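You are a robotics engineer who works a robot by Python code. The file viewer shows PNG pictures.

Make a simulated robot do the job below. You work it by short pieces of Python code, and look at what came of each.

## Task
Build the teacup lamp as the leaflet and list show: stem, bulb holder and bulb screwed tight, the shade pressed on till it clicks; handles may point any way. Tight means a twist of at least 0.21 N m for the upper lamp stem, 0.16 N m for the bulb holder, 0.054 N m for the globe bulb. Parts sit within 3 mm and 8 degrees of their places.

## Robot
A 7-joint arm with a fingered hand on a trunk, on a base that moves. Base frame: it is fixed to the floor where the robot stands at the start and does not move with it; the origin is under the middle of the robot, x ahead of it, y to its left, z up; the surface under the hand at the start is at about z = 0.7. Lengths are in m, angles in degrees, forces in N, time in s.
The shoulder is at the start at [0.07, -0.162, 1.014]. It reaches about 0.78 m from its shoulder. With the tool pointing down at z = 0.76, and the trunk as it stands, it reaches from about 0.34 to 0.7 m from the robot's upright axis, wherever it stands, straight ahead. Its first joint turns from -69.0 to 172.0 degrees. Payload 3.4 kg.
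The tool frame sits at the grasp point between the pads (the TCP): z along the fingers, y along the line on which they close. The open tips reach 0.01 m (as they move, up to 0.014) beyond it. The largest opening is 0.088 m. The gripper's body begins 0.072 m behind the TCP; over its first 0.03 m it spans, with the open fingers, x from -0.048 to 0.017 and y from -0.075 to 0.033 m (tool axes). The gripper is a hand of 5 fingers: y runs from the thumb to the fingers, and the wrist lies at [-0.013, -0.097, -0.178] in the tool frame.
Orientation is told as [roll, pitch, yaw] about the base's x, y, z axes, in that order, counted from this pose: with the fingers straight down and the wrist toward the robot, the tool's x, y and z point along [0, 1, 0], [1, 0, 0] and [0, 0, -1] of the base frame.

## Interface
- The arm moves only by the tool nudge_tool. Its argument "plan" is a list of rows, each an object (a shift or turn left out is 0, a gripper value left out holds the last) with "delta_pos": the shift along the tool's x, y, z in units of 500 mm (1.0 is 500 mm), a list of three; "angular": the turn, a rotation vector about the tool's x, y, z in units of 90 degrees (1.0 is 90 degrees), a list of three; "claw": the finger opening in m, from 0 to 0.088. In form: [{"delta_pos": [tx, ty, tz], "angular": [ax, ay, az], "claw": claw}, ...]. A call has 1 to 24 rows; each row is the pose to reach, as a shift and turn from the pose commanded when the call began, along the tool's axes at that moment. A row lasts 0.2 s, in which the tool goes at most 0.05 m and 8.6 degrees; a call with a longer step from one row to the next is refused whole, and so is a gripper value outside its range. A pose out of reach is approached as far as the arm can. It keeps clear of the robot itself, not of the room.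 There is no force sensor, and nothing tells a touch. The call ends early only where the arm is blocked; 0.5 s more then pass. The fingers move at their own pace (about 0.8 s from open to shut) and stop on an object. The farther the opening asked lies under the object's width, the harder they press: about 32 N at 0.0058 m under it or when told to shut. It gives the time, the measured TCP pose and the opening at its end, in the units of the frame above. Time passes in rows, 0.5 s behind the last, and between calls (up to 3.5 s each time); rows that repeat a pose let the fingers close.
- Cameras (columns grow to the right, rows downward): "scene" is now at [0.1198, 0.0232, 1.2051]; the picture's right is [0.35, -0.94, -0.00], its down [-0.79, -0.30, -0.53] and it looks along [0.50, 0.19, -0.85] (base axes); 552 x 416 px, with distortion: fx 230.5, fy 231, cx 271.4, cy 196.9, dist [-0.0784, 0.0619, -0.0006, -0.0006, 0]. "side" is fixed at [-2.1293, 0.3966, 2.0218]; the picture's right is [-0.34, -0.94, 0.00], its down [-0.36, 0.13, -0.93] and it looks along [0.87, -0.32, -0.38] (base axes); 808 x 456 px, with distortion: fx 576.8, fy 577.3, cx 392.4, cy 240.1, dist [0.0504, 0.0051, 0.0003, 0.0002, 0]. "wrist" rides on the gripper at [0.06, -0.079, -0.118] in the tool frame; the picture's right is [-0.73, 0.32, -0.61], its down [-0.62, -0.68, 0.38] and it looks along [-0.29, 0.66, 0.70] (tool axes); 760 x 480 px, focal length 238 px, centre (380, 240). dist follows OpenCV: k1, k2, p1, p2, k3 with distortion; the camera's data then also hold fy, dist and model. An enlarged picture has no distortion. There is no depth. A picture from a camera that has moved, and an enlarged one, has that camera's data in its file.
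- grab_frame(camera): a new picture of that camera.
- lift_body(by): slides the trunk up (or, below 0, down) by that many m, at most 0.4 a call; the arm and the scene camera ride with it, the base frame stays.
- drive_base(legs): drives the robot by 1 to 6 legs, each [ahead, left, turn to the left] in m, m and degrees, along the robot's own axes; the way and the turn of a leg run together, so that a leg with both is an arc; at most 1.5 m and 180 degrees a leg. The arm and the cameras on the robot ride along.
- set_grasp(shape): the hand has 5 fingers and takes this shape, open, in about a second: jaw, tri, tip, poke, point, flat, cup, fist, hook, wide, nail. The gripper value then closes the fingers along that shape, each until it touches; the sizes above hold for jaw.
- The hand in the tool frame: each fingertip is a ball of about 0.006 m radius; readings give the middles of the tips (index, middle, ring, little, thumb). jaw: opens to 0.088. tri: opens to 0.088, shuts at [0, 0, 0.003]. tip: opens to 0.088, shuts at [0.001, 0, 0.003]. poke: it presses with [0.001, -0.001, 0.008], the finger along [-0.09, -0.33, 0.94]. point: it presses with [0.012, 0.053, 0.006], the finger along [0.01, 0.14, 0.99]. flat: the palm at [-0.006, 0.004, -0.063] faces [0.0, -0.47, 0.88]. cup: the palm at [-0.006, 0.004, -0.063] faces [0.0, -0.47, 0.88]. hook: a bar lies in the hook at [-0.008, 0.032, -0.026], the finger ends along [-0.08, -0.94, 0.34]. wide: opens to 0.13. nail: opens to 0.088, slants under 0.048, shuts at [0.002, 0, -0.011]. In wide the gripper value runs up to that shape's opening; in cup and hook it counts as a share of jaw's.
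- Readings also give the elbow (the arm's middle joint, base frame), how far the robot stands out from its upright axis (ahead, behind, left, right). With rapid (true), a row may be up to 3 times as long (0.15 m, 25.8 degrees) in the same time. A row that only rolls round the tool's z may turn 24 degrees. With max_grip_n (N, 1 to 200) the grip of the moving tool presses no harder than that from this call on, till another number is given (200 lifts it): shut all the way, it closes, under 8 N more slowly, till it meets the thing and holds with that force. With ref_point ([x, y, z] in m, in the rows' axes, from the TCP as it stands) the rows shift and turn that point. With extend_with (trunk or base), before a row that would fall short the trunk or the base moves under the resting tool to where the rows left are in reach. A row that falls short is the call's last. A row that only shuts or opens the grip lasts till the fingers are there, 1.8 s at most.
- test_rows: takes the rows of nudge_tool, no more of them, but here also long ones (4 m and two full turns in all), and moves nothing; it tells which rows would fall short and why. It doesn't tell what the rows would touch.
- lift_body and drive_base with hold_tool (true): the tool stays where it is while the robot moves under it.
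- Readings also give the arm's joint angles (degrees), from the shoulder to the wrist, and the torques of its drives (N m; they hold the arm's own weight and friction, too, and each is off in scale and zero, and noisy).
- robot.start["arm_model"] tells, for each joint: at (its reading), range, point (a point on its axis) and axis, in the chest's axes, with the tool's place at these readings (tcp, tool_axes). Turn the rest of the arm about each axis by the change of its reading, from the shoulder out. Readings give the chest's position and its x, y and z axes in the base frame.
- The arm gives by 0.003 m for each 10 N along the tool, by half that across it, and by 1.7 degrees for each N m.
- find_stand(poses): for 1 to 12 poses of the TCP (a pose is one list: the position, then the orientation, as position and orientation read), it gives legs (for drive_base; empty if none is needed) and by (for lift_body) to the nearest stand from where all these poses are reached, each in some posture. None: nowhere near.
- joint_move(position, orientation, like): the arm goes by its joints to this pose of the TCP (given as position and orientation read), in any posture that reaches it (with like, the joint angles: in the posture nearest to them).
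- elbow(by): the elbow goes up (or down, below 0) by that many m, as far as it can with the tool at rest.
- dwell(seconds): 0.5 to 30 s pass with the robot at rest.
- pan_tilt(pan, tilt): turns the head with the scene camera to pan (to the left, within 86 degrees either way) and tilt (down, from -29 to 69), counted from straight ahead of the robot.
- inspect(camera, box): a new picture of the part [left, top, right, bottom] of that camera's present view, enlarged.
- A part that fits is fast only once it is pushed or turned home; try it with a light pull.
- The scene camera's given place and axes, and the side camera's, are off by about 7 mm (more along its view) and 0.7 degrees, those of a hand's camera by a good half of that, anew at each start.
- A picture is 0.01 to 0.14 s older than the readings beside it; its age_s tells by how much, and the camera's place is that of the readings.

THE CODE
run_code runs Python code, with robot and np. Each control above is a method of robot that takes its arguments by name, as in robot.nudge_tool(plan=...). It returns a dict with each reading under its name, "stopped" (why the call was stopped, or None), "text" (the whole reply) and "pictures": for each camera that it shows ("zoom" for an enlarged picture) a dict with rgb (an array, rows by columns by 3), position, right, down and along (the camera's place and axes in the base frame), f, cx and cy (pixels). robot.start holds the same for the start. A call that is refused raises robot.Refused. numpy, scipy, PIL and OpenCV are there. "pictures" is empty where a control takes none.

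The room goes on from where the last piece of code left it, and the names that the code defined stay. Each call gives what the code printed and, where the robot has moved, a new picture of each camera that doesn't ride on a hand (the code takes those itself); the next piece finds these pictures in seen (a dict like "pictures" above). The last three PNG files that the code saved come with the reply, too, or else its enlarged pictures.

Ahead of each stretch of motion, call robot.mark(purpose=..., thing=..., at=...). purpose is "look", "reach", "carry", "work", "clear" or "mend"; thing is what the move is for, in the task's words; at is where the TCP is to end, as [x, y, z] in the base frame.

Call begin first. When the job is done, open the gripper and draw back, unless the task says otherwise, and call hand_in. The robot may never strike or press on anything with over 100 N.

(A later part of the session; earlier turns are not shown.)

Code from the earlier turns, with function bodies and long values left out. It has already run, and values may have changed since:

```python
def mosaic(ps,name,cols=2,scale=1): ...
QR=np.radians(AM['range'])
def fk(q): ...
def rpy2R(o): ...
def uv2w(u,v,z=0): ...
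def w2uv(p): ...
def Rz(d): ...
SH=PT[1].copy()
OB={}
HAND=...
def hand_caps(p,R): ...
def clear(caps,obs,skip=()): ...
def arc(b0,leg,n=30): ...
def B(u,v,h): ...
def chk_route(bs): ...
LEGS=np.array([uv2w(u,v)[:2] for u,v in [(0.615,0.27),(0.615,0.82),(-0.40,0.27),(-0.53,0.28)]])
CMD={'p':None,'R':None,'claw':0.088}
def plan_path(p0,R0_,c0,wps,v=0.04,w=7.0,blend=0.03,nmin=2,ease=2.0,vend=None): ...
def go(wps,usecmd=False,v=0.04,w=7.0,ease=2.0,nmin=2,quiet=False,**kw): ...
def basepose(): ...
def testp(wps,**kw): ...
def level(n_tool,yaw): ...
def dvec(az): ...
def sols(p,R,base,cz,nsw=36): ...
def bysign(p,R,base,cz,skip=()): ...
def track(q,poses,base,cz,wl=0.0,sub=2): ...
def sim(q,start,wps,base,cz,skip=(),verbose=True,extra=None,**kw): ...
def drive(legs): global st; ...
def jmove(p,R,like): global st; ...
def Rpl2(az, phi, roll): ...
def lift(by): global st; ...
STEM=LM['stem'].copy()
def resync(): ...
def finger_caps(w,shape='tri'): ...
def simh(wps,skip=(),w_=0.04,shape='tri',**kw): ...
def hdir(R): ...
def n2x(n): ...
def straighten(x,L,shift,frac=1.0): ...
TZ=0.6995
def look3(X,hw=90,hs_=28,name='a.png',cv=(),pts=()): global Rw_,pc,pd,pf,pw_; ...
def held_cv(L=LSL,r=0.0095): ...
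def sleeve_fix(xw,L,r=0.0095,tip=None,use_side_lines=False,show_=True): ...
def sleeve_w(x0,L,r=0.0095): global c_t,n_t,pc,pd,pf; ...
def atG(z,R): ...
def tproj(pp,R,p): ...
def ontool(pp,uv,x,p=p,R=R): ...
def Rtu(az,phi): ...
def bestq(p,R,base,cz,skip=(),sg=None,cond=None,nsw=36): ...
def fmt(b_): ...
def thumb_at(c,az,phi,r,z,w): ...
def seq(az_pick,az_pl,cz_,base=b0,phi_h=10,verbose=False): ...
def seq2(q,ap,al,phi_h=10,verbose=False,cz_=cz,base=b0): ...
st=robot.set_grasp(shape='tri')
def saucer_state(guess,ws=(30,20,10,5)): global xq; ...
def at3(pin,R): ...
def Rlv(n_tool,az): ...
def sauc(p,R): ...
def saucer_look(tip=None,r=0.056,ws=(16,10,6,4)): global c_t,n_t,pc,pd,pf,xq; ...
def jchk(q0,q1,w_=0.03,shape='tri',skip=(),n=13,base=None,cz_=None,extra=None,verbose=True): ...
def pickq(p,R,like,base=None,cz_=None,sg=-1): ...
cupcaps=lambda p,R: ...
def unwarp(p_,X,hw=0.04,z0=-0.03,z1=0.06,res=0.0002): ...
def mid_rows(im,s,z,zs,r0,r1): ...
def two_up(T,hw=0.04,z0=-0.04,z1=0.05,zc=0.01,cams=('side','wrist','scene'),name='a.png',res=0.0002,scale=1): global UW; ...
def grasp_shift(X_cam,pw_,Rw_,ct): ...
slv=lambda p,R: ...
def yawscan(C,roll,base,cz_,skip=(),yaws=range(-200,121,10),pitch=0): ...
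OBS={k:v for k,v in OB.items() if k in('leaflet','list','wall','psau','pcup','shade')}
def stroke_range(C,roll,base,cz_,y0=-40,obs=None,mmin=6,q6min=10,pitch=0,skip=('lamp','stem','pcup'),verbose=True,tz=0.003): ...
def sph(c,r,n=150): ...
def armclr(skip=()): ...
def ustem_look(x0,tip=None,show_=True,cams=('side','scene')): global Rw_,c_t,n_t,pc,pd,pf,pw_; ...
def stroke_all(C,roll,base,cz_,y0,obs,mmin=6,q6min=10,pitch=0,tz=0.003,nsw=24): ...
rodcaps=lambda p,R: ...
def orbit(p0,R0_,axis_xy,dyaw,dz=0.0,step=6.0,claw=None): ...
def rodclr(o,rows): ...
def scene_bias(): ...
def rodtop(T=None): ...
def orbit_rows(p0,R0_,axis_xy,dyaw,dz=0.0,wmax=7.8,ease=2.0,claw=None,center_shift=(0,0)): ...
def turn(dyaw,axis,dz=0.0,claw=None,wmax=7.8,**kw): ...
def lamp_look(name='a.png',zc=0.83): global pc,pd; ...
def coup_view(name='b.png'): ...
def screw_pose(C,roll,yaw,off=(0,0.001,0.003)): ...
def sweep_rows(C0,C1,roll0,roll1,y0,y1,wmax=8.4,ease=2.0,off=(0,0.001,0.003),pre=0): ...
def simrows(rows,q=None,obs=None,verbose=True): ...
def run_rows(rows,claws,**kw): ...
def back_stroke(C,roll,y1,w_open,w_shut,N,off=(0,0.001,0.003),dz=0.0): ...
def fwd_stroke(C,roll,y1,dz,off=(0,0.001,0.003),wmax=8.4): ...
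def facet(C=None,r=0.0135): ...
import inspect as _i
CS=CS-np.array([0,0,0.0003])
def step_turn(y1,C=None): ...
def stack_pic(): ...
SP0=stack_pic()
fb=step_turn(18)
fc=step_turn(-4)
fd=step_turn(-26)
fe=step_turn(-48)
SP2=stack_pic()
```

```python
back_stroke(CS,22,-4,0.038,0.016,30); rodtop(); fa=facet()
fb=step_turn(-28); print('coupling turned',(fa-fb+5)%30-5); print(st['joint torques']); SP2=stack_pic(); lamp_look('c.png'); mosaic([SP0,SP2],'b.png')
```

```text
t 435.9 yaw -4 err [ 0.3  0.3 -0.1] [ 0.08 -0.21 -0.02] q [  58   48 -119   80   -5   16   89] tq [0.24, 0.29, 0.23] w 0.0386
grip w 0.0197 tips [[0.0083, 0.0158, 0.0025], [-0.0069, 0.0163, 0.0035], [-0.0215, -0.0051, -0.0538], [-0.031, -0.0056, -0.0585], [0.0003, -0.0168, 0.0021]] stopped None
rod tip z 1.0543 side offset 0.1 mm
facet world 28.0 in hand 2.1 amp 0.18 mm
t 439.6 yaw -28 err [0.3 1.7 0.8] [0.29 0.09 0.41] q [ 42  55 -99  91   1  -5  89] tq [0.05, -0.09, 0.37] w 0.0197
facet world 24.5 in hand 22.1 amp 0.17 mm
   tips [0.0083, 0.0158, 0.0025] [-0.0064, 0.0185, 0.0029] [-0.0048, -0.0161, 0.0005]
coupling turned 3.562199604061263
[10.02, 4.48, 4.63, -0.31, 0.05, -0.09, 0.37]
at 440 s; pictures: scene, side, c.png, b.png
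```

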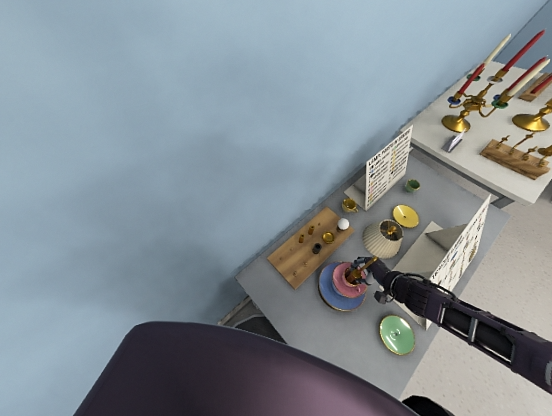

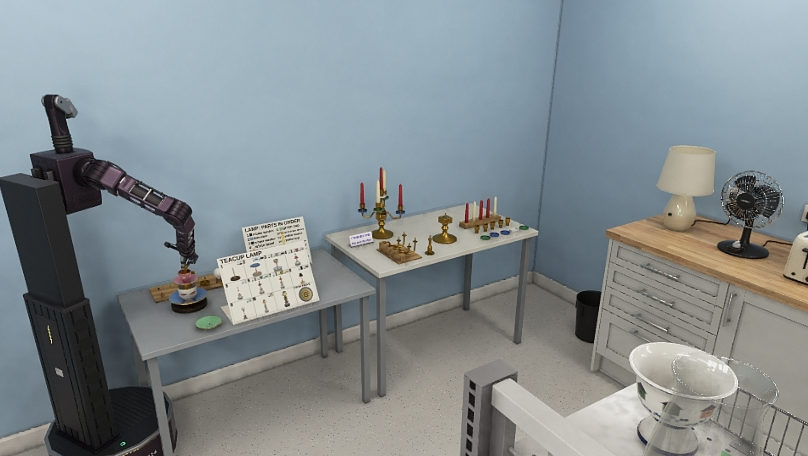

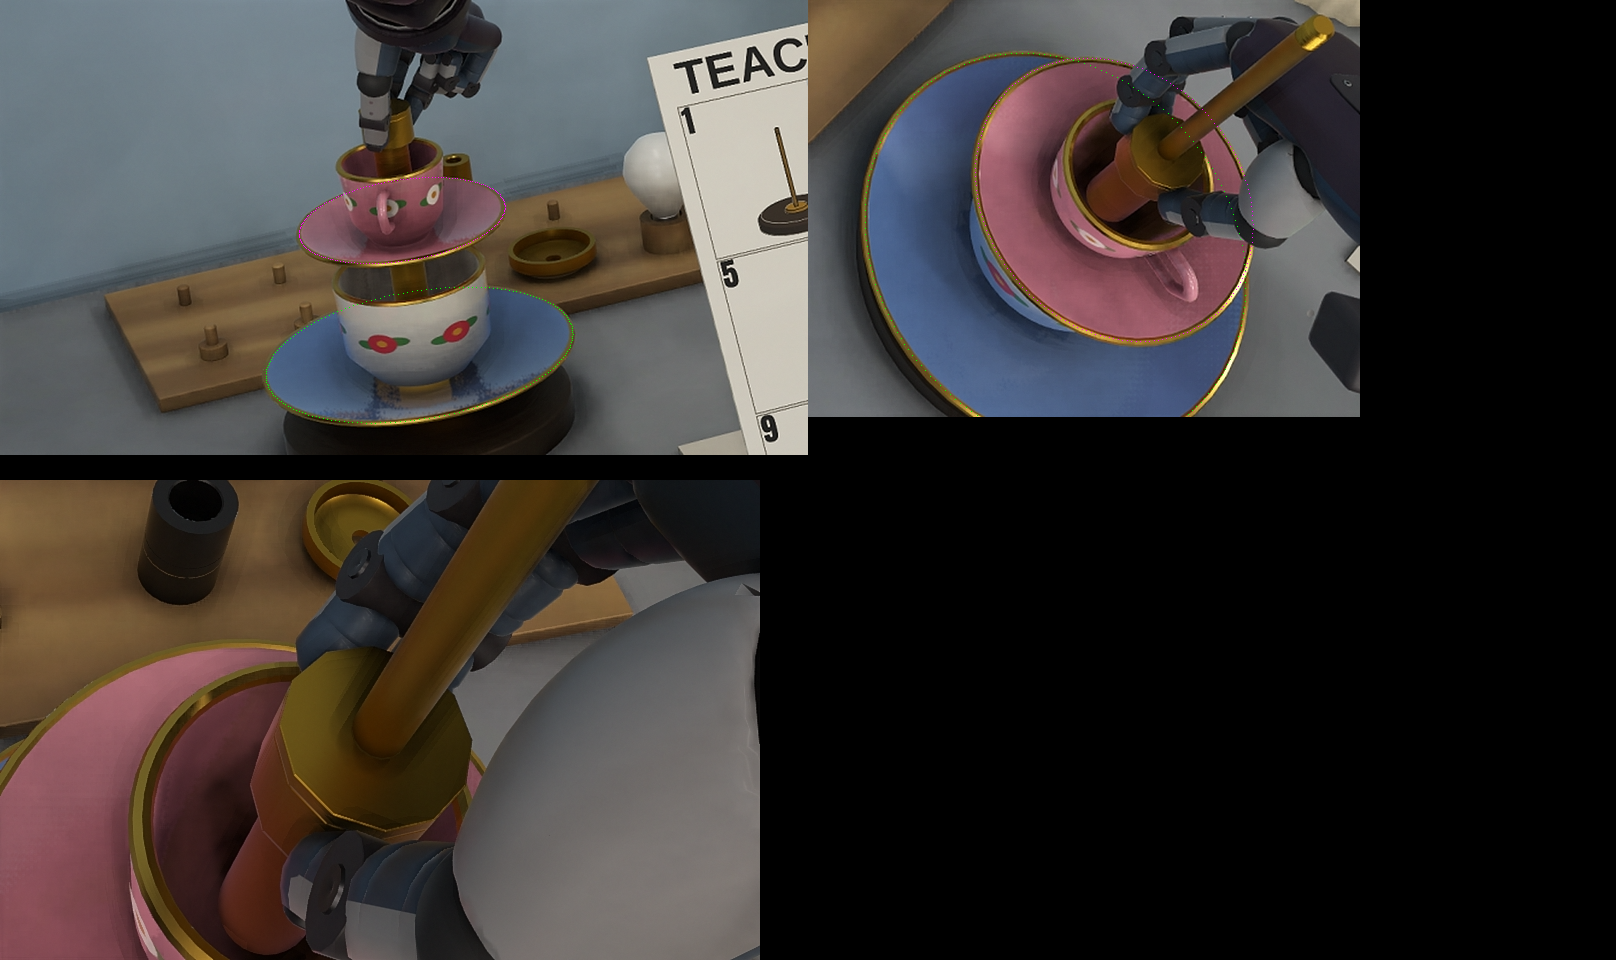

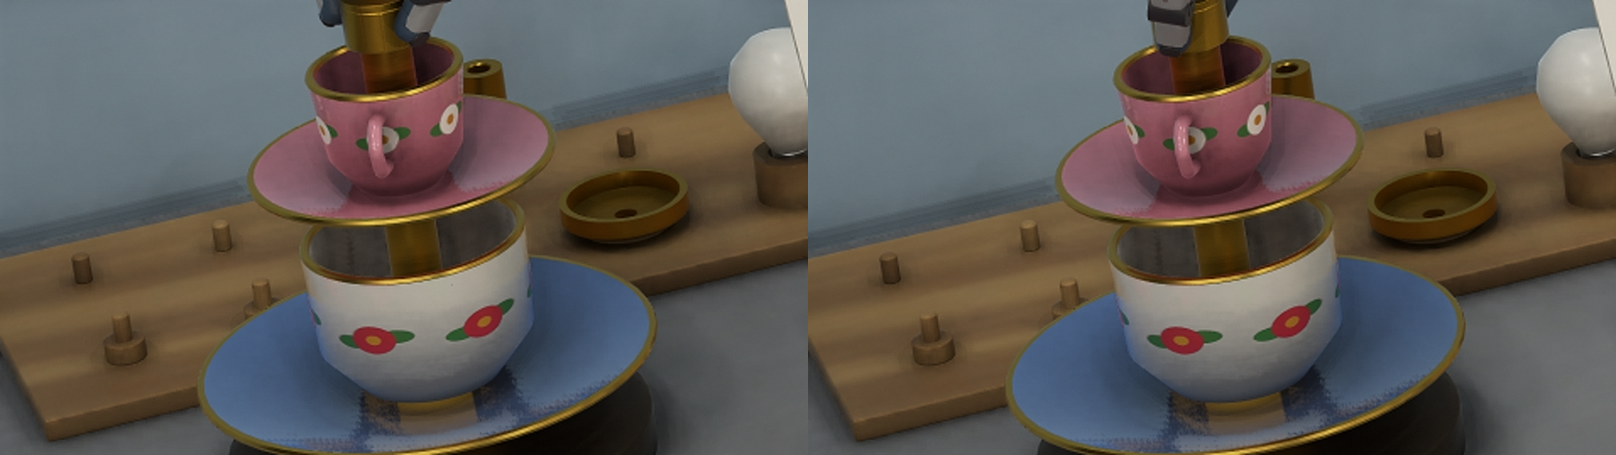

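```python
fc=step_turn(-42); print('coupling turned',(fb-fc+5)%30-5); print(st['joint torques']); SP2=stack_pic(); lamp_look('c.png'); mosaic([SP0,SP2],'b.png')
```

```text
t 440.9 yaw -42 err [-0.5  0.2  0.9] [-0.21  0.09  0.48] q [ 29  56 -85  97  -7 -18  99] tq [0.05, 0.16, 0.5] w 0.0194
facet world 13.5 in hand 25.1 amp 0.12 mm
   tips [0.008, 0.0158, 0.0036] [-0.0088, 0.017, 0.0035] [-0.0031, -0.0159, 0.0024]
coupling turned 10.950583776226333
[7.79, 4.17, 3.68, 2.38, 0.05, 0.16, 0.5]
at 441 s; pictures: scene, side, c.png, b.png
```

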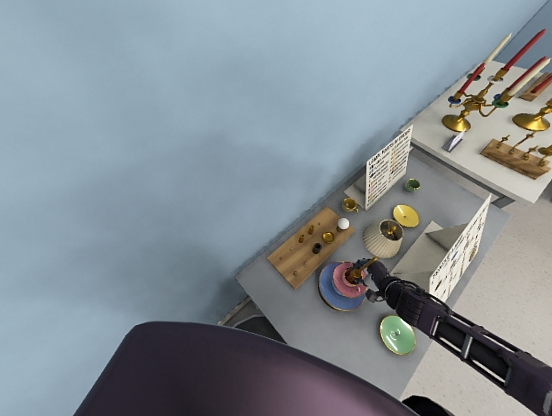

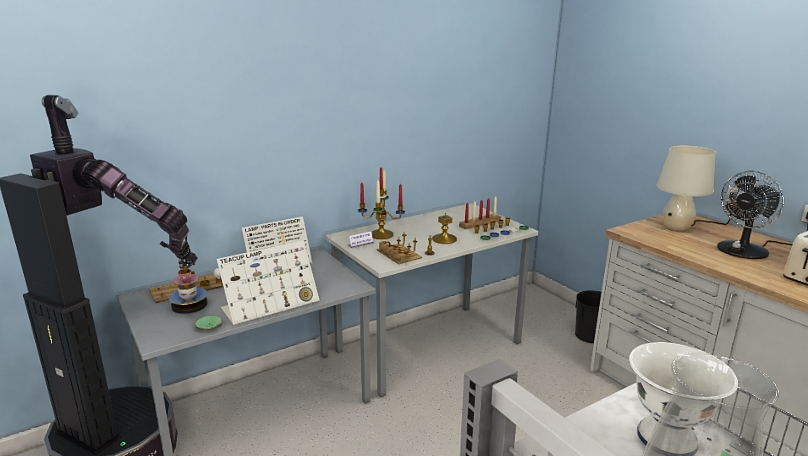

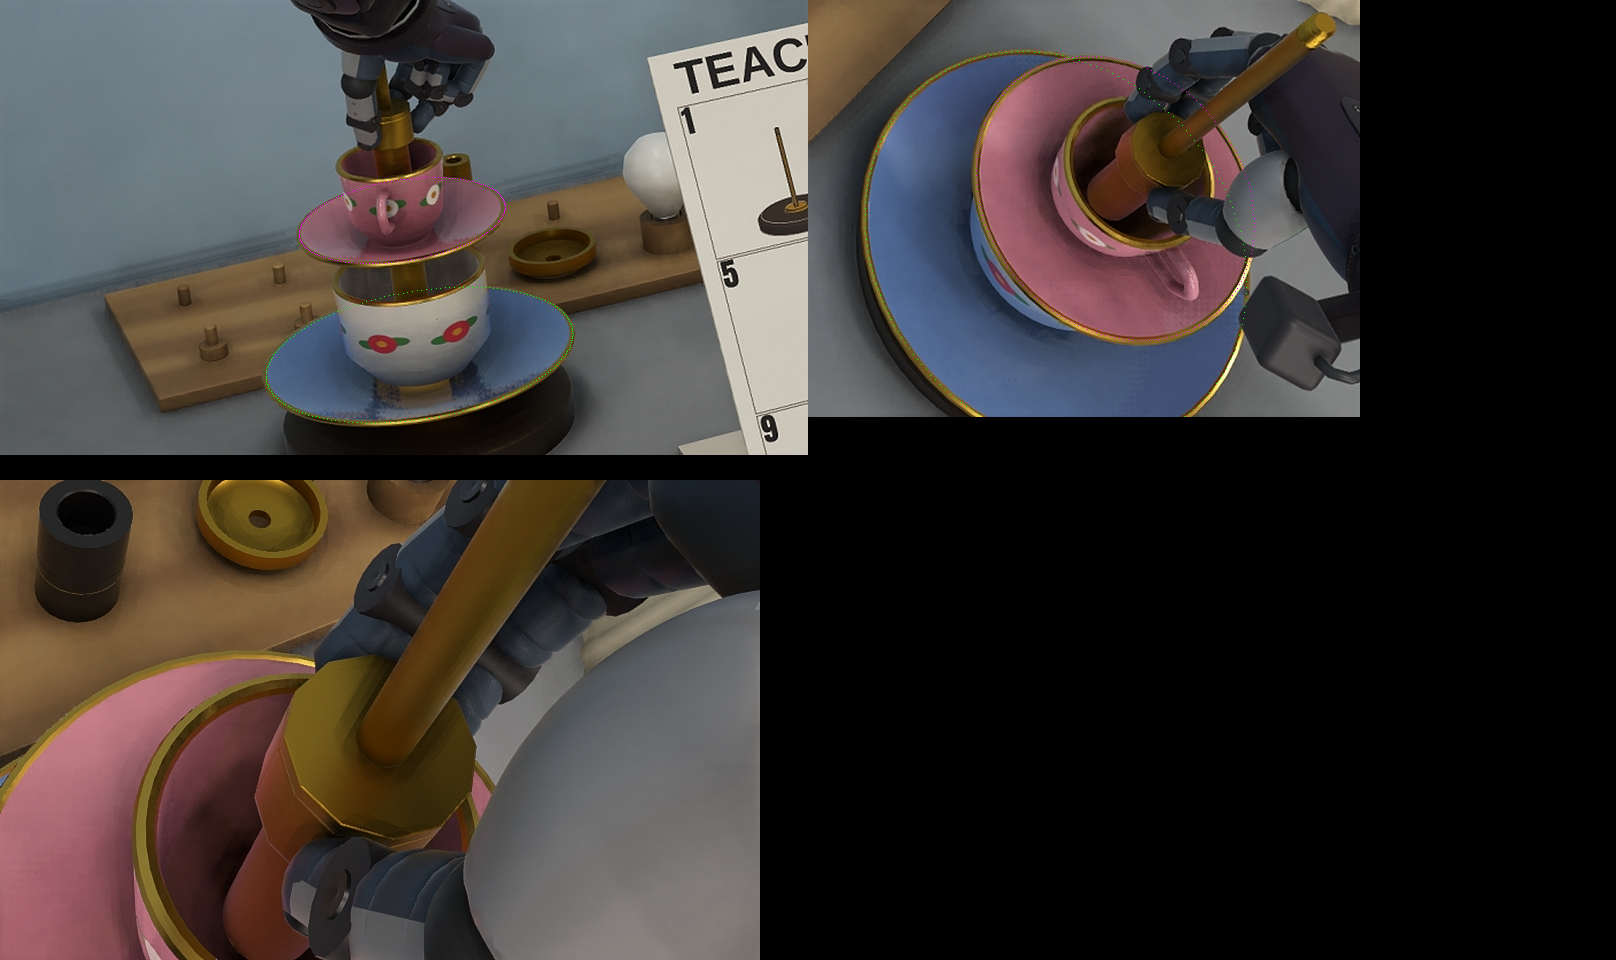

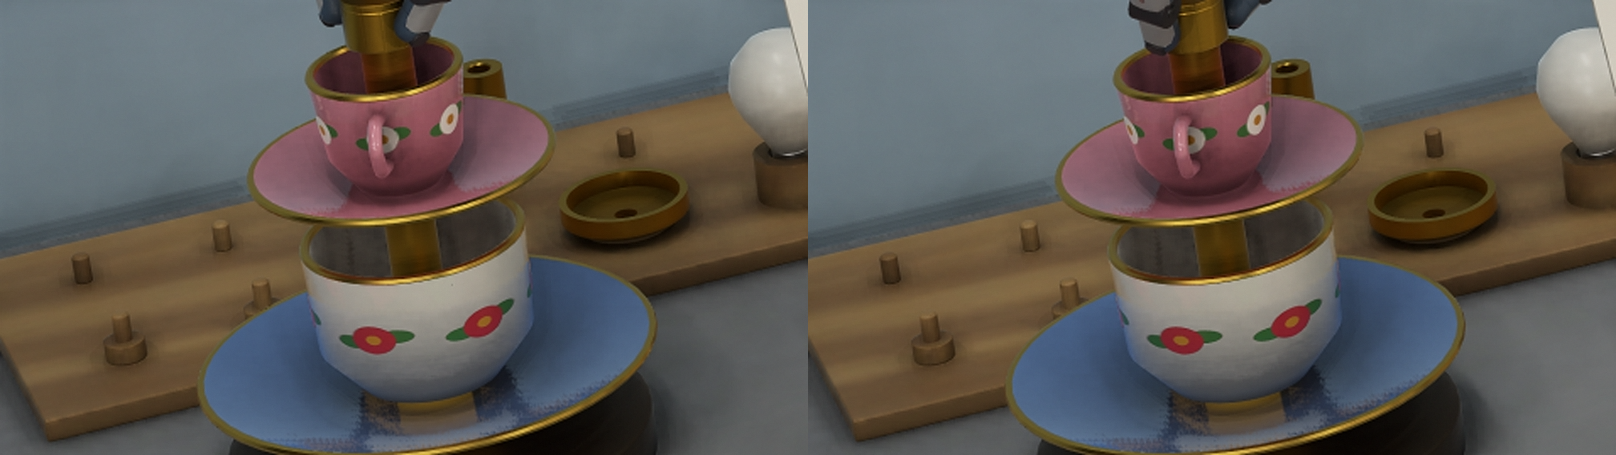

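```python
fd=step_turn(-56); print('coupling turned',(fc-fd+5)%30-5); print(st['joint torques']); SP2=stack_pic(); lamp_look('c.png'); mosaic([SP0,SP2],'b.png')
```

```text
t 442.2 yaw -55 err [-2.  -1.9  0.5] [-0.43  0.02  0.5 ] q [ 19  54 -74 101 -12 -32 108] tq [-0.11, 0.75, 0.62] w 0.0193
facet world 13.4 in hand 9.0 amp 0.16 mm
   tips [0.008, 0.0158, 0.0036] [-0.0086, 0.0162, 0.0027] [0.0016, -0.0161, 0.0015]
coupling turned 0.1144775688743156
[5.87, 1.68, 3.19, 5.27, -0.11, 0.75, 0.62]
at 442 s; pictures: scene, side, c.png, b.png
```

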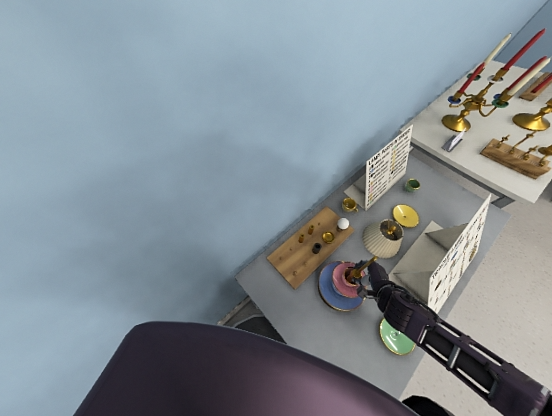

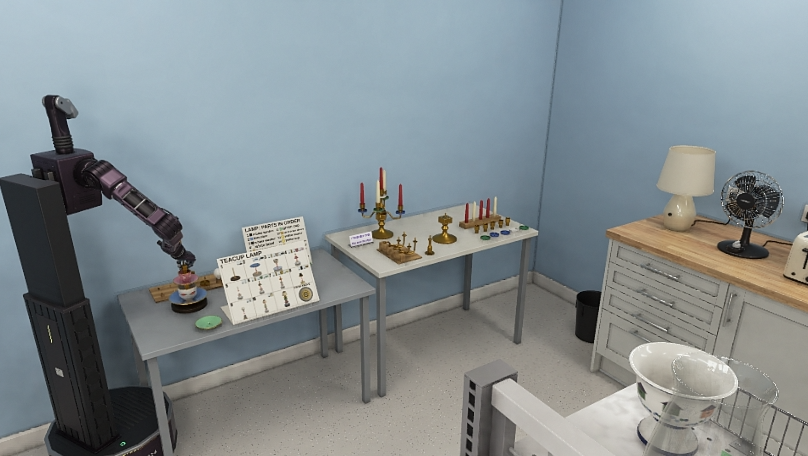

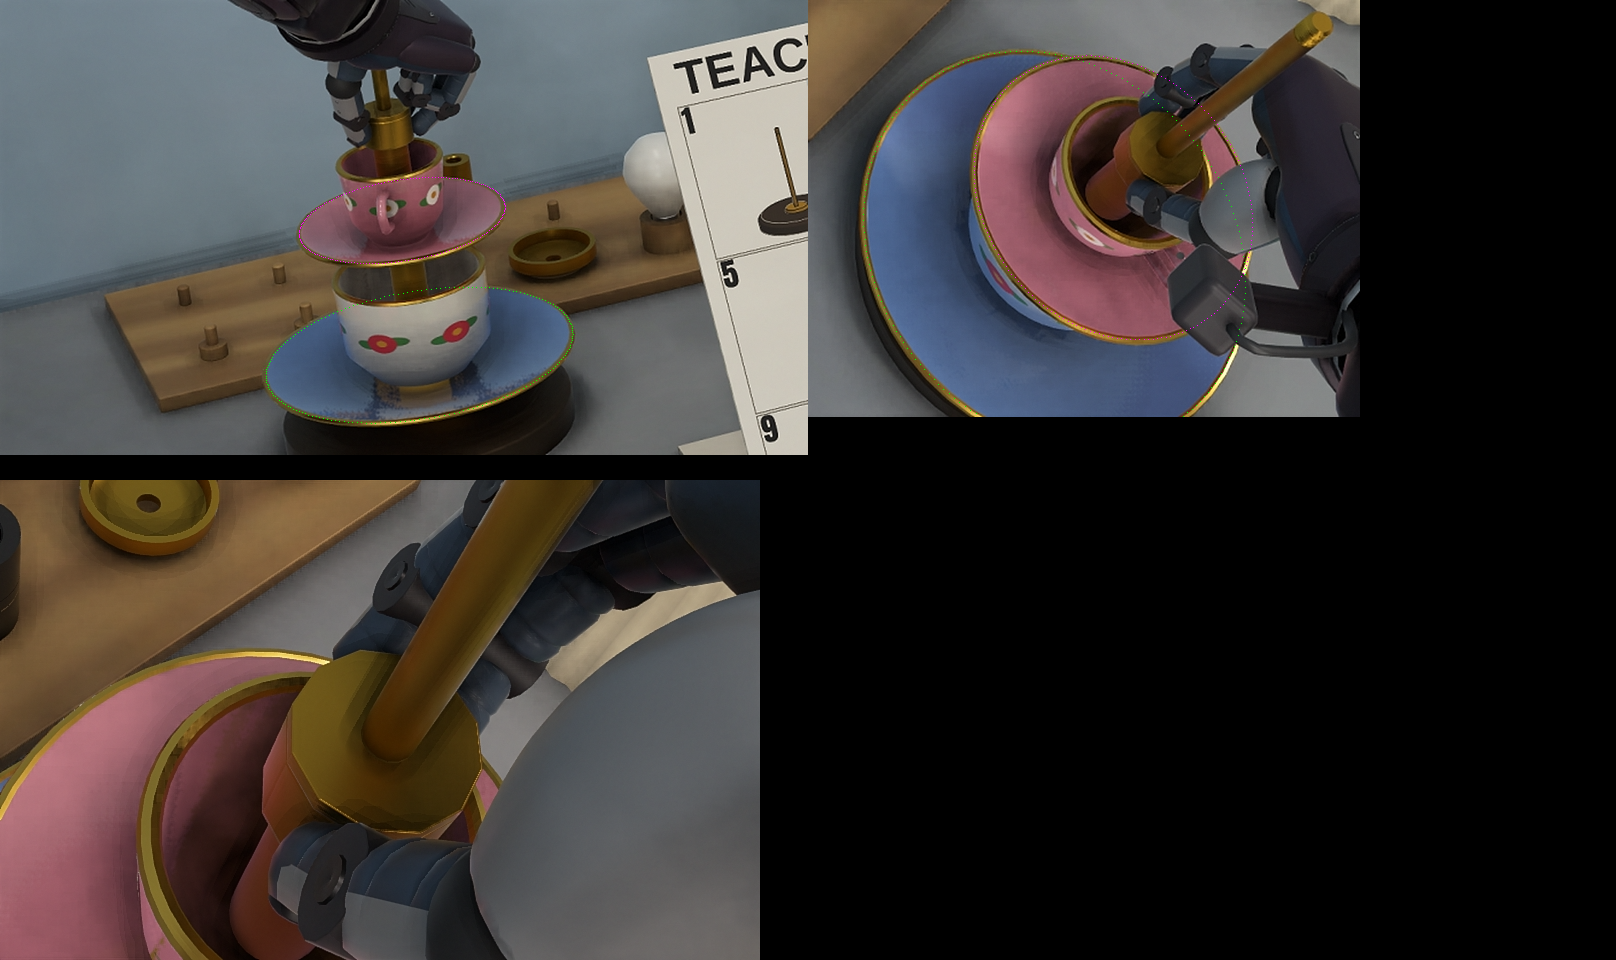

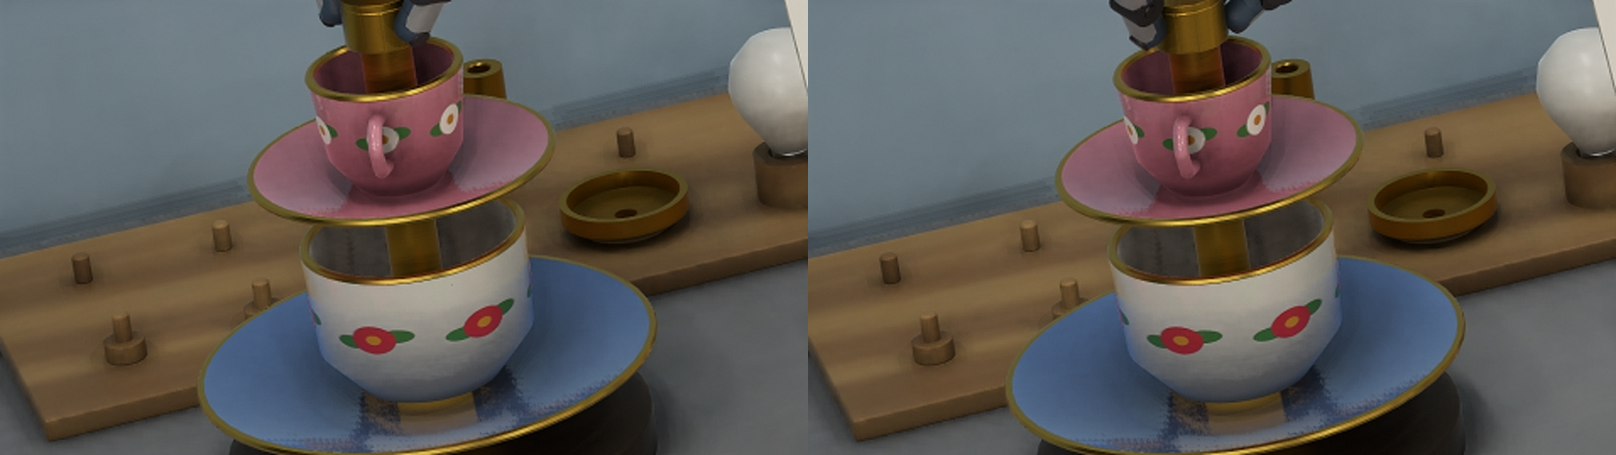

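```python
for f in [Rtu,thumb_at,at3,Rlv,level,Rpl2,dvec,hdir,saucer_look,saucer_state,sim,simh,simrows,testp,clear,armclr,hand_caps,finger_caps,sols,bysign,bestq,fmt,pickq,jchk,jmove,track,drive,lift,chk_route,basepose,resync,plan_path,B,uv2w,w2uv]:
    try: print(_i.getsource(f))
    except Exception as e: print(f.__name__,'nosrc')
print({k:(v if not callable(v) else 'fn') for k,v in OB.items()})
print(OBS.keys())
```

```text
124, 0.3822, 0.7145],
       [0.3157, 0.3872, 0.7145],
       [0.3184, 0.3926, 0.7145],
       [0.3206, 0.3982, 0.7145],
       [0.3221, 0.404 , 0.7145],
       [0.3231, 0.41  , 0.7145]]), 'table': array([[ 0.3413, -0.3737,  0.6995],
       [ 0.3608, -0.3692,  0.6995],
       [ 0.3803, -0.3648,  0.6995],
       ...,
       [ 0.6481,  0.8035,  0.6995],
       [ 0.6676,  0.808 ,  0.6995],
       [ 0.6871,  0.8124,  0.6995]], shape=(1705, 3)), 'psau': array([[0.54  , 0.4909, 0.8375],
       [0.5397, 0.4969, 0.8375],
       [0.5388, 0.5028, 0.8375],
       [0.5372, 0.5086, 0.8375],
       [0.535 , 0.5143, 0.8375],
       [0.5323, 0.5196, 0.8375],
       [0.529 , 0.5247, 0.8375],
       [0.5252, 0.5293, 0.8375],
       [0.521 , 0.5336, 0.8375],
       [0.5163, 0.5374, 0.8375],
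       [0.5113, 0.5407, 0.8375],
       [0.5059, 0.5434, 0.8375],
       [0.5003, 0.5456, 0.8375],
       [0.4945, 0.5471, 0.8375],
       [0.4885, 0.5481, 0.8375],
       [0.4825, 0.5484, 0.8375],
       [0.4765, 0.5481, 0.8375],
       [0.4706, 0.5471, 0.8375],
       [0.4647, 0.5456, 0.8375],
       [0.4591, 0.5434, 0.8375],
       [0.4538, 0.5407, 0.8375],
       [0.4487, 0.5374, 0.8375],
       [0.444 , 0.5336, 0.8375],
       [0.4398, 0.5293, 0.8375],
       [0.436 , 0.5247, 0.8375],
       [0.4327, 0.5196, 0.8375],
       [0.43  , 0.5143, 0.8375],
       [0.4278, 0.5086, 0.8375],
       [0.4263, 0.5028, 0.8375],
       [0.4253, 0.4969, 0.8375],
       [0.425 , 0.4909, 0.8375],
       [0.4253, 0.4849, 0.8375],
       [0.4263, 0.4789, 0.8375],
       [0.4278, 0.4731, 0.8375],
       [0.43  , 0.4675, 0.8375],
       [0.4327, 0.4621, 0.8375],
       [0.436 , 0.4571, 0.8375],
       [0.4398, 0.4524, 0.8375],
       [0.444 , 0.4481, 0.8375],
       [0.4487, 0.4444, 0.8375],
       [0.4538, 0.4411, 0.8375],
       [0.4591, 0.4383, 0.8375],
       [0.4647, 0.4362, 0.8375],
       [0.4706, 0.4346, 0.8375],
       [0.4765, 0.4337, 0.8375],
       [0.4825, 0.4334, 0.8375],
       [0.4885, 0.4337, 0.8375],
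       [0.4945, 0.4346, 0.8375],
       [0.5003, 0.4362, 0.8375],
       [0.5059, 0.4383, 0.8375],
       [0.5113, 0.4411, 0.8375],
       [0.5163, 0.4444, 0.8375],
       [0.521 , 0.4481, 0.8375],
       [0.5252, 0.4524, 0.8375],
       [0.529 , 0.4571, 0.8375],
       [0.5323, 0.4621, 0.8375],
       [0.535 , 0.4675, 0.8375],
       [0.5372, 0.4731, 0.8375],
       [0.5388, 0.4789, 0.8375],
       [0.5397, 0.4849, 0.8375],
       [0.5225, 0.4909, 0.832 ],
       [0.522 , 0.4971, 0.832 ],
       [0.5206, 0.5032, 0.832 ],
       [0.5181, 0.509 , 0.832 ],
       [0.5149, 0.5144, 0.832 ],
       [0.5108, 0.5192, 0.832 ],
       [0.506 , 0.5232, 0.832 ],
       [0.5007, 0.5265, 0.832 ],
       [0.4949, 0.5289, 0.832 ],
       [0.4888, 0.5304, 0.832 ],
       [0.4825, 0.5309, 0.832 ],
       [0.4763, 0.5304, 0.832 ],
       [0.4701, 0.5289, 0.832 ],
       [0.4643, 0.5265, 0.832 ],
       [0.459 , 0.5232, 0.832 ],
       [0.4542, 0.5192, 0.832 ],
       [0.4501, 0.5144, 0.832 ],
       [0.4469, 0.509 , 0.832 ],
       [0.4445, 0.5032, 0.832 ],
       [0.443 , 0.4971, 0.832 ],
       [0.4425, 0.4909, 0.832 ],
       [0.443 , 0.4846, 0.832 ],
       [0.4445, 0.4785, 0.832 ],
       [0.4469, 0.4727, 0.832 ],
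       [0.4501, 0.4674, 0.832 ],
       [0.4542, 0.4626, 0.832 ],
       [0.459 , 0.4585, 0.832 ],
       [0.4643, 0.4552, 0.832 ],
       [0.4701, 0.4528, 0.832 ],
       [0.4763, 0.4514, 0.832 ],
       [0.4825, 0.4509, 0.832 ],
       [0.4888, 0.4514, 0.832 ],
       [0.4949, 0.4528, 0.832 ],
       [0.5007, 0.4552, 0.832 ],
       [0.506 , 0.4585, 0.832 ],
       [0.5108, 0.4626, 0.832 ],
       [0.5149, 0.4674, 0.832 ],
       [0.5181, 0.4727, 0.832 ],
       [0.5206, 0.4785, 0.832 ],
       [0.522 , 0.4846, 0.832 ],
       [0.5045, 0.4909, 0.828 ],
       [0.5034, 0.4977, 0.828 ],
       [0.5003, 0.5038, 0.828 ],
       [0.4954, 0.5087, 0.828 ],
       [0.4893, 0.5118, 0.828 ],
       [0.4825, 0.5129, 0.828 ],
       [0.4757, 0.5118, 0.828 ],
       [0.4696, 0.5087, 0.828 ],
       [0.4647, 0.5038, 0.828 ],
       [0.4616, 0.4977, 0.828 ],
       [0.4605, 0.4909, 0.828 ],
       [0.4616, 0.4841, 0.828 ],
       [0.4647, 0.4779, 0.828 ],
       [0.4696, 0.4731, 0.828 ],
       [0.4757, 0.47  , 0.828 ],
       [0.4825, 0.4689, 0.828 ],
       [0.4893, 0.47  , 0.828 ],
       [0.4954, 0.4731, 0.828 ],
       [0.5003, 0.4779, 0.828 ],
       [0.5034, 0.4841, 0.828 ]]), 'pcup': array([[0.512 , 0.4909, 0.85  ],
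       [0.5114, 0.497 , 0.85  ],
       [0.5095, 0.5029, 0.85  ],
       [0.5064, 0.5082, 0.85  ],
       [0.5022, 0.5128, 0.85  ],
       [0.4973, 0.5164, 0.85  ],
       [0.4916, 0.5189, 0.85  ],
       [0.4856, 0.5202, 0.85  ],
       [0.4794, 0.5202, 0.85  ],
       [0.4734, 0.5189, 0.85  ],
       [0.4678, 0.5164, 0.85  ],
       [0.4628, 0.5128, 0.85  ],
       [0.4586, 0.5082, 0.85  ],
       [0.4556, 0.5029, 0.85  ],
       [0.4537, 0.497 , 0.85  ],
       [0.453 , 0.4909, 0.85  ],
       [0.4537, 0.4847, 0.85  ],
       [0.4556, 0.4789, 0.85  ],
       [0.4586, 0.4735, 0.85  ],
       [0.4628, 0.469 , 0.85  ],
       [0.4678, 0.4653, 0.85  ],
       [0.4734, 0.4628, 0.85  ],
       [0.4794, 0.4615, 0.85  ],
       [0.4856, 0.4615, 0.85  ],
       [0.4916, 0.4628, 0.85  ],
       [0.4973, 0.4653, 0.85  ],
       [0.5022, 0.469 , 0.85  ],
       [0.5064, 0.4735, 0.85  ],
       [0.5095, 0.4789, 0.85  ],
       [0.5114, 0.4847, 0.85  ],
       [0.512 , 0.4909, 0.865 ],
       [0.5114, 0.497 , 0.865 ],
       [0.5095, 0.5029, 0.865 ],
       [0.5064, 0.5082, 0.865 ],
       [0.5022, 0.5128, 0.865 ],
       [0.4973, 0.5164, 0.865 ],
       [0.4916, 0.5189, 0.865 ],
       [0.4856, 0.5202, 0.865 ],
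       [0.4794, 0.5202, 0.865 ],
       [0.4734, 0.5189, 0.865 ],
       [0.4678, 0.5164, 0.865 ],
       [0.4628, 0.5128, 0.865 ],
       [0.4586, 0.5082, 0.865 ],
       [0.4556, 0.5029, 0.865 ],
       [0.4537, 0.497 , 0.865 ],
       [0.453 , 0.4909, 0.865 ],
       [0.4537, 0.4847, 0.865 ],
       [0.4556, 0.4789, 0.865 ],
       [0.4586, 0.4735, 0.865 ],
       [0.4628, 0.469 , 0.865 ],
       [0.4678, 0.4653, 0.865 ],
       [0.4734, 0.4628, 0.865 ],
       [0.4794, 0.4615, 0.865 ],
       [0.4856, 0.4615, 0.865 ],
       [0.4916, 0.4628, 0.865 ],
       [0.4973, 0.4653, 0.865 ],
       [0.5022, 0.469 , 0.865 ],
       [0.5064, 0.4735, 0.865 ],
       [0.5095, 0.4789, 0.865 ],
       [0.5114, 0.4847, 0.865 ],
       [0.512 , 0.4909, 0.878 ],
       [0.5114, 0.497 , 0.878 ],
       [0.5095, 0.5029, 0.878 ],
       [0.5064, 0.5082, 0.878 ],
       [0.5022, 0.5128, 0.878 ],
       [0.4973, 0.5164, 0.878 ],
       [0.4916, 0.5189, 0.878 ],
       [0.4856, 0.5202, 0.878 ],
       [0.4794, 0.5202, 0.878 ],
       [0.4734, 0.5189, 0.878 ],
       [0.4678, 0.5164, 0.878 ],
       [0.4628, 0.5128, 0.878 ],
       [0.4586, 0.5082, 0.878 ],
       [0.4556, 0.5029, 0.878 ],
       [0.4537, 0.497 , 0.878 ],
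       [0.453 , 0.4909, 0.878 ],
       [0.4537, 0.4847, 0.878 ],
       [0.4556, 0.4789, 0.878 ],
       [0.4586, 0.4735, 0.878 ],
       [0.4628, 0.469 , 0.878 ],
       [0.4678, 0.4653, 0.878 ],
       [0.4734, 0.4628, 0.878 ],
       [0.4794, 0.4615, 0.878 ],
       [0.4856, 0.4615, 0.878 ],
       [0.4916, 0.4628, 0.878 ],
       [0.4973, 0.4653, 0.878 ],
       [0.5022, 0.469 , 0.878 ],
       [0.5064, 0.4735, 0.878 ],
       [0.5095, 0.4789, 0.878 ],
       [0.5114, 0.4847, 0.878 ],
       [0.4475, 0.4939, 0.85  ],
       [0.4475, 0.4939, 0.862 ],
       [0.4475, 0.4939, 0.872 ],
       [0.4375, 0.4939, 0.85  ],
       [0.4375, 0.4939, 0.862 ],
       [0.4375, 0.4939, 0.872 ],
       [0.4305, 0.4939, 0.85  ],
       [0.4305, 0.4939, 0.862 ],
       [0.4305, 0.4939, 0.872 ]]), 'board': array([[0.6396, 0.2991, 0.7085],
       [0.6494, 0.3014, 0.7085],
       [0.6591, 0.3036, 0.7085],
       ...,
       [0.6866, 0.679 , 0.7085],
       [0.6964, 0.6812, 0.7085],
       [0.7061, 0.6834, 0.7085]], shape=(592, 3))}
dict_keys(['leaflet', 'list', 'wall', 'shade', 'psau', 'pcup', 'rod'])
at 442 s; pictures: none, as the robot has not moved
```

```python
print({k:np.shape(v) for k,v in OB.items()})
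```

```text
{'leaflet': (630, 3), 'list': (456, 3), 'leafback': (312, 3), 'wall': (1034, 3), 's3': (154, 3), 's4': (154, 3), 'holder': (40, 3), 'bulb': (166, 3), 'collar': (40, 3), 'bowl': (126, 3), 'ycup': (75, 3), 'gcup': (75, 3), 'shade': (317, 3), 'lamp': (242, 3), 'rtable': (583, 3), 'plate': (90, 3), 'stem': (54, 3), 'gsaucer': (60, 3), 'table': (1705, 3), 'psau': (120, 3), 'pcup': (99, 3), 'board': (592, 3)}
at 442 s; pictures: none, as the robot has not moved
```

```python
p,R,P,_=fk(np.radians(st['joint angles']));print('SH',SH,'QR',np.degrees(QR).round().tolist());print('upper',np.linalg.norm(P[3]-P[1]),'fore',np.linalg.norm(P[5]-P[3]))
print('LEGS',[w2uv(l).round(3) for l in LEGS]);print(HAND)
for k in ['leaflet','leafback','list','shade','lamp','plate','ycup','gcup','gsaucer','board','bowl','stem']:
    U=np.array([w2uv(x) for x in OB[k]]);print(k,U.min(0).round(3),U.max(0).round(3))
```

```text
SH [ 0.0693 -0.1595  0.0004] QR [[-66.0, 170.0], [-23.0, 147.0], [-147.0, 147.0], [2.0, 144.0], [-164.0, 164.0], [-81.0, 81.0], [-172.0, 172.0]]
upper 0.3101831275448948 fore 0.2625895274602459
LEGS [array([0.615, 0.27 , 0.   ]), array([0.615, 0.82 , 0.   ]), array([-0.4 ,  0.27,  0.  ]), array([-0.53,  0.28,  0.  ])]
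[((-0.0126, -0.0968, -0.1778), (-0.0126, -0.07, -0.142), 0.043), ((-0.013, -0.06, -0.128), (-0.014, -0.018, -0.088), 0.033), ((0.06, -0.079, -0.118), (0.065, -0.092, -0.135), 0.022), ((0.06, -0.085, -0.13), (-0.01, -0.07, -0.14), 0.012), ((0.006, 0.018, -0.07), (-0.034, 0.018, -0.075), 0.014)]
leaflet [-0.164  0.284  0.708] [0.259 0.436 0.975]
leafback [-0.06   0.28   0.705] [0.16 0.44 0.86]
list [-0.322  0.701  0.707] [0.021 0.809 0.948]
shade [0.005 0.497 0.7  ] [0.174 0.666 0.828]
lamp [0.29  0.497 0.7  ] [0.454 0.661 0.898]
plate [0.286 0.493 0.751] [0.458 0.665 0.751]
ycup [0.048 0.744 0.7  ] [0.108 0.803 0.752]
gcup [-0.268  0.606  0.7  ] [-0.208  0.665  0.752]
gsaucer [0.289 0.294 0.714] [0.404 0.409 0.714]
board [0.15  0.69  0.708] [0.51  0.84  0.708]
bowl [0.33  0.537 0.745] [0.414 0.621 0.805]
stem [0.372 0.579 0.74 ] [0.372 0.579 0.899]
at 442 s; pictures: none, as the robot has not moved
```

```python
TIP=np.array([STEM[0],STEM[1],1.0543])
OB['rod']=np.array([[STEM[0],STEM[1],z] for z in np.arange(0.89,1.055,0.008)]);OBS['rod']=OB['rod']
GSA=np.array([0.2659,0.416,0.7135])
NT_S=Rtu(0,11).T@np.array([0,0,1.]);CT_S=Rtu(0,11).T@np.array([0.048,0,0.002])
def sau_pose(c,az,nt=NT_S,ct=CT_S):
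    R=Rlv(nt,az);return (np.array(c)-R@ct,R)
def bm(p,R,base,czs,skip=(),sg=None,cond=None):
    r=[(bestq(p,R,base,cz,skip,sg=sg,cond=cond,nsw=24),cz) for cz in czs];r=[x for x in r if x[0]]
    return max(r,key=lambda t:t[0][0]) if r else (None,None)
import itertools,time
t0=time.time();res=[]
for (u,v,h) in [(0.785,0.545,-62),(0.85,0.53,-80),(0.9,0.45,-70),(0.94,0.3,-70),(0.95,0.2,-55),(0.94,0.02,-48),(0.85,-0.05,-35),(0.8,-0.15,-30),(0.7,-0.1,-15),(0.6,-0.15,-15),(0.55,-0.2,0),(0.45,-0.15,0)]:
    b=B(u,v,h);best=[]
    for azr in range(-110,21,15):
        az=12.8+azr;g=thumb_at(GSA,az,45,0.05,TZ+0.0057,0.018);up=at3(g[0]+[0,0,0.12],Rtu(az,12))
        for cz in (0.92,1.0,1.08):
            a=bestq(*g,b,cz,('gsaucer',),nsw=24)
            if a is None: continue
            c=bestq(*up,b,cz,('gsaucer',),sg=np.sign(a[1][5]),nsw=24)
            if c: best.append((min(a[0],c[0]),azr,cz,a[1].round().astype(int),c[1].round().astype(int)))
    bp=[]
    for azr in range(-110,21,15):
        az=12.8+azr
        for cz in (1.0,1.08,1.16):
            a=bestq(*sau_pose(TIP+[0,0,0.03],az),b,cz,('gsaucer',),nsw=24)
            if a is None: continue
            c=bestq(*sau_pose([TIP[0],TIP[1],0.9215],az),b,cz,('gsaucer',),sg=np.sign(a[1][5]),nsw=24)
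            if c: bp.append((min(a[0],c[0]),azr,cz,a[1].round().astype(int),c[1].round().astype(int)))
    print((u,v,h));
    for L_ in(best,bp):
        L_.sort(key=lambda t:-t[0])
        for x in L_[:2]: print('   ', 'pick' if L_ is best else 'place','m%.0f'%x[0],*x[1:])
print(time.time()-t0)
```

```text
(0.785, 0.545, -62)
    pick m17 -110 1.08 [-44   2  10 125 -78 -41  93] [ -44    2   10  127 -122  -51  123]
    pick m16 -95 1.08 [-49   4  19 124 -86 -19 107] [ -50    4   20  125 -136  -41  152]
    place m21 10 1.0 [-23  79  35 118  18  47  88] [-14  59  12 111  -3  60  82]
    place m17 -5 1.16 [-42  66  25 125  18  46  53] [-22  50  -4  99  -1  64  50]
(0.85, 0.53, -80)
    pick m37 -65 1.08 [-10  68 -39 106  87  34 -32] [-20  15  24 107 -31  38  60]
    pick m34 -50 1.0 [ 14  86 -61 109  68  34  -1] [-29  54  12 110  22  38  35]
    place m27 -5 1.08 [ 63  64 -68 108  29  40  58] [ 30  49 -46  92   3  54  60]
    place m26 -20 1.16 [ 69  68 -94 118  63  43   8] [  8  38 -29  93  -7  48  51]
(0.9, 0.45, -70)
    pick m41 -50 1.08 [ -2  69 -43  97  69  31 -10] [-18  30  15  98 -11  40  49]
    pick m36 -35 1.0 [ -8  78 -26  98  28  30  36] [-16  47  15  99  -5  45  63]
    place m41 -5 1.0 [ 82  63 -75 103  37  30  59] [ 39  53 -45  96  11  40  61]
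    place m31 -5 1.08 [ 67  62 -71 102  35  36  51] [ 26  41 -31  86  -9  50  68]
(0.94, 0.3, -70)
    pick m48 -50 1.08 [ 27  52 -66  95 108  27 -51] [  5  39 -27  96  46  32 -10]
    pick m44 -35 1.0 [ 58  64 -94  99  84  22 -13] [ 19  56 -38 100  45  33  11]
    place m47 -20 1.08 [ 80  39 -88  97  97  30 -17] [ 42  27 -55  81  29  28  21]
    place m45 -20 1.0 [ 91  39 -87  99 111  24 -22] [ 58  35 -70  92  68  25  -4]
(0.95, 0.2, -55)
    pick m49 -35 1.08 [ 27  58 -64  88  85  24 -24] [  1  35 -10  89  13  32  24]
    pick m45 -20 1.0 [ 37  66 -65  89  30  20  36] [ 11  52 -19  90  15  36  42]
    place m51 -20 1.08 [ 69  42 -70  93 105  23 -33] [ 44  31 -55  76  49  29   2]
    place m49 -5 1.0 [ 74  37 -56  78   7  17  71] [ 49  29 -40  70  -7  32  63]
(0.94, 0.02, -48)
    pick m56 -20 1.0 [ 48  50 -71  83  89  10 -22] [ 28  40 -32  85  30  25  19]
    pick m46 -5 0.92 [ 63  54 -76  77  -6  20  79] [ 50  51 -53  78  27  35  44]
    place m38 -20 1.0 [ 90  19 -85  59 113  24 -29] [ 73  15 -86  48  87  38 -10]
    place m34 -35 1.0 [ 88  15 -81  65 -39 -40 112] [ 71  11 -84  56 -66 -46 134]
(0.85, -0.05, -35)
    pick m52 -5 1.0 [ 42  59 -67  90  68  11  -2] [ 18  46 -25  92  25  27  27]
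    pick m43 10 0.92 [ 59  63 -74  84  -2  24  75] [ 42  59 -48  85  26  38  48]
    place m46 -5 1.0 [ 92  29 -90  62  99  24  -8] [ 68  23 -74  52  65  33   5]
    place m37 -20 1.0 [ 81  25 -70  72 -42 -30 109] [ 58  19 -56  64 -88 -28 135]
(0.8, -0.15, -30)
    pick m52 10 0.92 [ 61  55 -74  83  -7  13  79] [ 48  51 -51  84  33  29  35]
    pick m48 -5 1.08 [ 42  42 -73  70  76  19 -14] [ 21  26 -22  73   6  33  27]
    place m14 -20 1.0 [ 95   9 -97  44 -43 -35 136] [ 71   1 -69  26 -96 -37 158]
(0.7, -0.1, -15)
    pick m44 10 1.08 [ 16  63 -57  94  70  25 -12] [-9 37 -3 95  6 37 33]
    pick m34 -20 1.08 [ -7  38 -26 108 -55 -36  89] [  -7   38  -25  110 -102  -47  125]
    place m52 -5 1.0 [ 60  33 -36  92 -18 -25  65] [ 42  31 -37  85 -79 -21 119]
    place m50 10 1.08 [ 62  44 -55  81  80  16 -14] [ 43  31 -41  62  29  31  20]
(0.6, -0.15, -15)
    pick m38 -5 1.08 [ 11  40 -49 105 -54 -36  94] [   1   32  -33  106 -110  -37  132]
    pick m30 -20 1.08 [  4  25 -40 105 -56 -48  81] [  4  26 -40 106 -99 -51 109]
    place m43 10 1.08 [ 73  31 -71  76 109  26 -40] [ 52  20 -57  56  56  33  -5]
    place m43 -5 1.0 [ 71  22 -53  83 -33 -36  81] [ 54  20 -55  76 -72 -35 114]
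(0.55, -0.2, 0)
    pick m37 -5 1.08 [  0  35 -30 105 -53 -38  87] [  -6   25  -17  107 -111  -34  127]
    pick m26 10 1.0 [ 47  67 -89 116 -47 -47 118] [ 20  64 -54 118 -83 -54 132]
    place m46 -5 1.0 [ 64  27 -39  82 -34 -35  71] [ 48  24 -40  74 -75 -33 108]
    place m41 -5 1.08 [ 55  26 -39  81 -52 -33  87] [ 44  21 -41  62 -97 -37 131]
(0.45, -0.15, 0)
    pick m30 10 1.08 [  3  41 -48 112 -58 -41  93] [  -7   33  -33  114 -112  -39  128]
    pick m28 -5 1.08 [ -3  26 -41 112 -61 -51  81] [  -3   26  -41  113 -102  -53  106]
    place m35 -5 1.08 [ 50  16 -39  94 -50 -46  71] [ 36  13 -42  77 -88 -43 108]
    place m32 -5 1.16 [ 42  15 -41  88 -68 -43  87] [  34    9  -43   59 -107  -48  130]
48.336281538009644
at 442 s; pictures: none, as the robot has not moved
```

```python
def drive_chk(bs,p=None,R=None,q=None,w_=0.04,shape='tri',skip=(),extra=None,cz=None):
    """clearance of hand and arm while the base drives through the stands bs"""
    p=CMD['p'] if p is None else p;R=CMD['R'] if R is None else R;q=st['joint angles'] if q is None else q;cz=cz or basepose()[1]
    legs=chk_route(bs);b0=bs[0];pr=Rz(-b0[2])@(p-[b0[0],b0[1],0]);Rr=Rz(-b0[2])@R;P0=fk(np.radians(q))[2];hb=(9,);ab=(9,)
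    for a,l in zip(bs[:-1],legs):
        for x in arc(a,l,15):
            pp=np.array([x[0],x[1],0])+Rz(x[2])@pr;RR=Rz(x[2])@Rr;P=np.array([x[0],x[1],cz])+P0@Rz(x[2]).T
            hb=min(hb,clear(hand_caps(pp,RR)+finger_caps(w_,shape)(pp,RR)+(extra(pp,RR) if extra else []),OB,skip)[:2]);ab=min(ab,clear([(P[1],P[3],0.055),(P[3],P[5],0.048)],OB,skip)[:2])
    print('hand',hb,'arm',ab,'end',w2uv(pp).round(3));return legs,pp,RR
GS=B(0.95,0.13,-52);azg=12.8-20
b,cz=basepose();R_=CMD['R'];p_=CMD['p'];xh=hdir(R_)
wps=[(p_+[0,0,0.001],R_,0.042,0.0006),(p_-xh*0.045+[0,0,0.02],R_,0.042,0.02),(uv2w(0.42,0.48,0.97),rpy2R([10,-12,-52]),0.03)]
r=simh(wps,skip=('stem','lamp','rod'),w_=0.042)
r2=simh(wps,skip=('stem','lamp','pcup'),w_=0.042)
legs,pp,RR=drive_chk([b,B(0.93,0.36,-58),GS],*r['end'],q=r['q'])
for cz_ in (1.0,1.04,1.08):
    g=thumb_at(GSA,azg,45,0.077,TZ+0.0057,0.018)
    print(cz_,fmt(bestq(*g,GS,cz_,('gsaucer',),sg=1)),fmt(bestq(*at3(g[0]+dvec(azg)*0.04+[0,0,0.12],Rtu(azg,12)),GS,cz_,('gsaucer',),sg=1)),fmt(bestq(*sau_pose(TIP+[0,0,0.03],azg),GS,cz_,sg=1)),fmt(bestq(*sau_pose([TIP[0],TIP[1],0.9215],azg),GS,cz_,sg=1)))
```

```text
q [ -2  72 -68 124 -41 -47 117] margin 20 err 0.000 |q6|min 28 dq 11 ez 1.22 arm 0.152 leaflet hand 0.009 pcup rows 9
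q [ -2  72 -68 124 -41 -47 117] margin 20 err 0.000 |q6|min 28 dq 11 ez 1.22 arm 0.078 rod hand 0.013 rod rows 9
[-0.218 -0.088  4.1  ] leg clearance 0.044999999999999984 max v 0.545
[-0.148 -0.177  6.   ] leg clearance 0.063 max v 0.36
hand (np.float64(0.07590776846171463), 'rod') arm (np.float64(0.2056574330214348), 'rod') end [0.579 0.13  0.97 ]
1.0 m52 [ 44  66 -75  92  57  18  12] ez0.90 m52 [ 19  44 -21  88  10  29  41] ez0.79 m42 [ 92  35 -89  83 122  28 -35] ez1.01 m53 [ 60  30 -66  75  79  26 -18] ez0.87
1.04 m59 [ 30  59 -58  85  32  18  29] ez0.89 m45 [ 16  36 -14  80  -5  36  49] ez0.80 m50 [ 79  34 -77  83 114  24 -38] ez1.00 m50 [ 56  28 -66  70  70  31 -11] ez0.89
1.08 m59 [ 22  51 -47  76  10  22  43] ez0.89 m38 [ 17  34 -18  72  -2  43  44] ez0.84 m55 [ 68  32 -65  82 102  20 -36] ez0.99 m45 [ 49  22 -57  63  49  31   2] ez0.90
at 442 s; pictures: none, as the robot has not moved
```

```python
robot.mark(purpose="clear",thing="upper lamp stem",at=[float(x) for x in wps[-1][0]])
go(wps,usecmd=True,max_grip_n=13)
rodtop(); 
pre=thumb_at(GSA,azg,45,0.085,TZ+0.0057,0.018)
robot.mark(purpose="reach",thing="green saucer",at=[float(x) for x in pre[0]])
legs=chk_route([basepose()[0],B(0.93,0.36,-58),GS]); drive(legs); resync()
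```

```text
t 445.6 pos [0.3755, 0.5152, 0.9707] rpy [10.4, -11.9, -52.3] w 0.0293 q [-0.3, 72.5, -69.9, 124.4, -41.0, -48.7, 117.6] elbow [0.0686, 0.5348, 1.2891] chest z 1.4095 stopped None
  rows 9 err mm [-0.1 -0.3  1.1] deg [ 0.26 -0.2  -0.27]
rod tip z 1.0543 side offset 0.0 mm
[-0.218 -0.088  4.1  ] leg clearance 0.044999999999999984 max v 0.545
[-0.148 -0.177  6.   ] leg clearance 0.063 max v 0.36
t 449.1 pos [-0.004, 0.5904, 0.9712] rpy [10.3, -11.9, -42.2] w 0.0293 q [-0.3, 72.4, -69.9, 124.3, -41.0, -48.7, 117.5] elbow [-0.3056, 0.5558, 1.2896] chest z 1.4087 stopped None
base (-0.0804, 0.9524, -39.3) [0.9465 0.1326 0.    ]
at 449 s; pictures: scene, side, 1769_zoom.png
```

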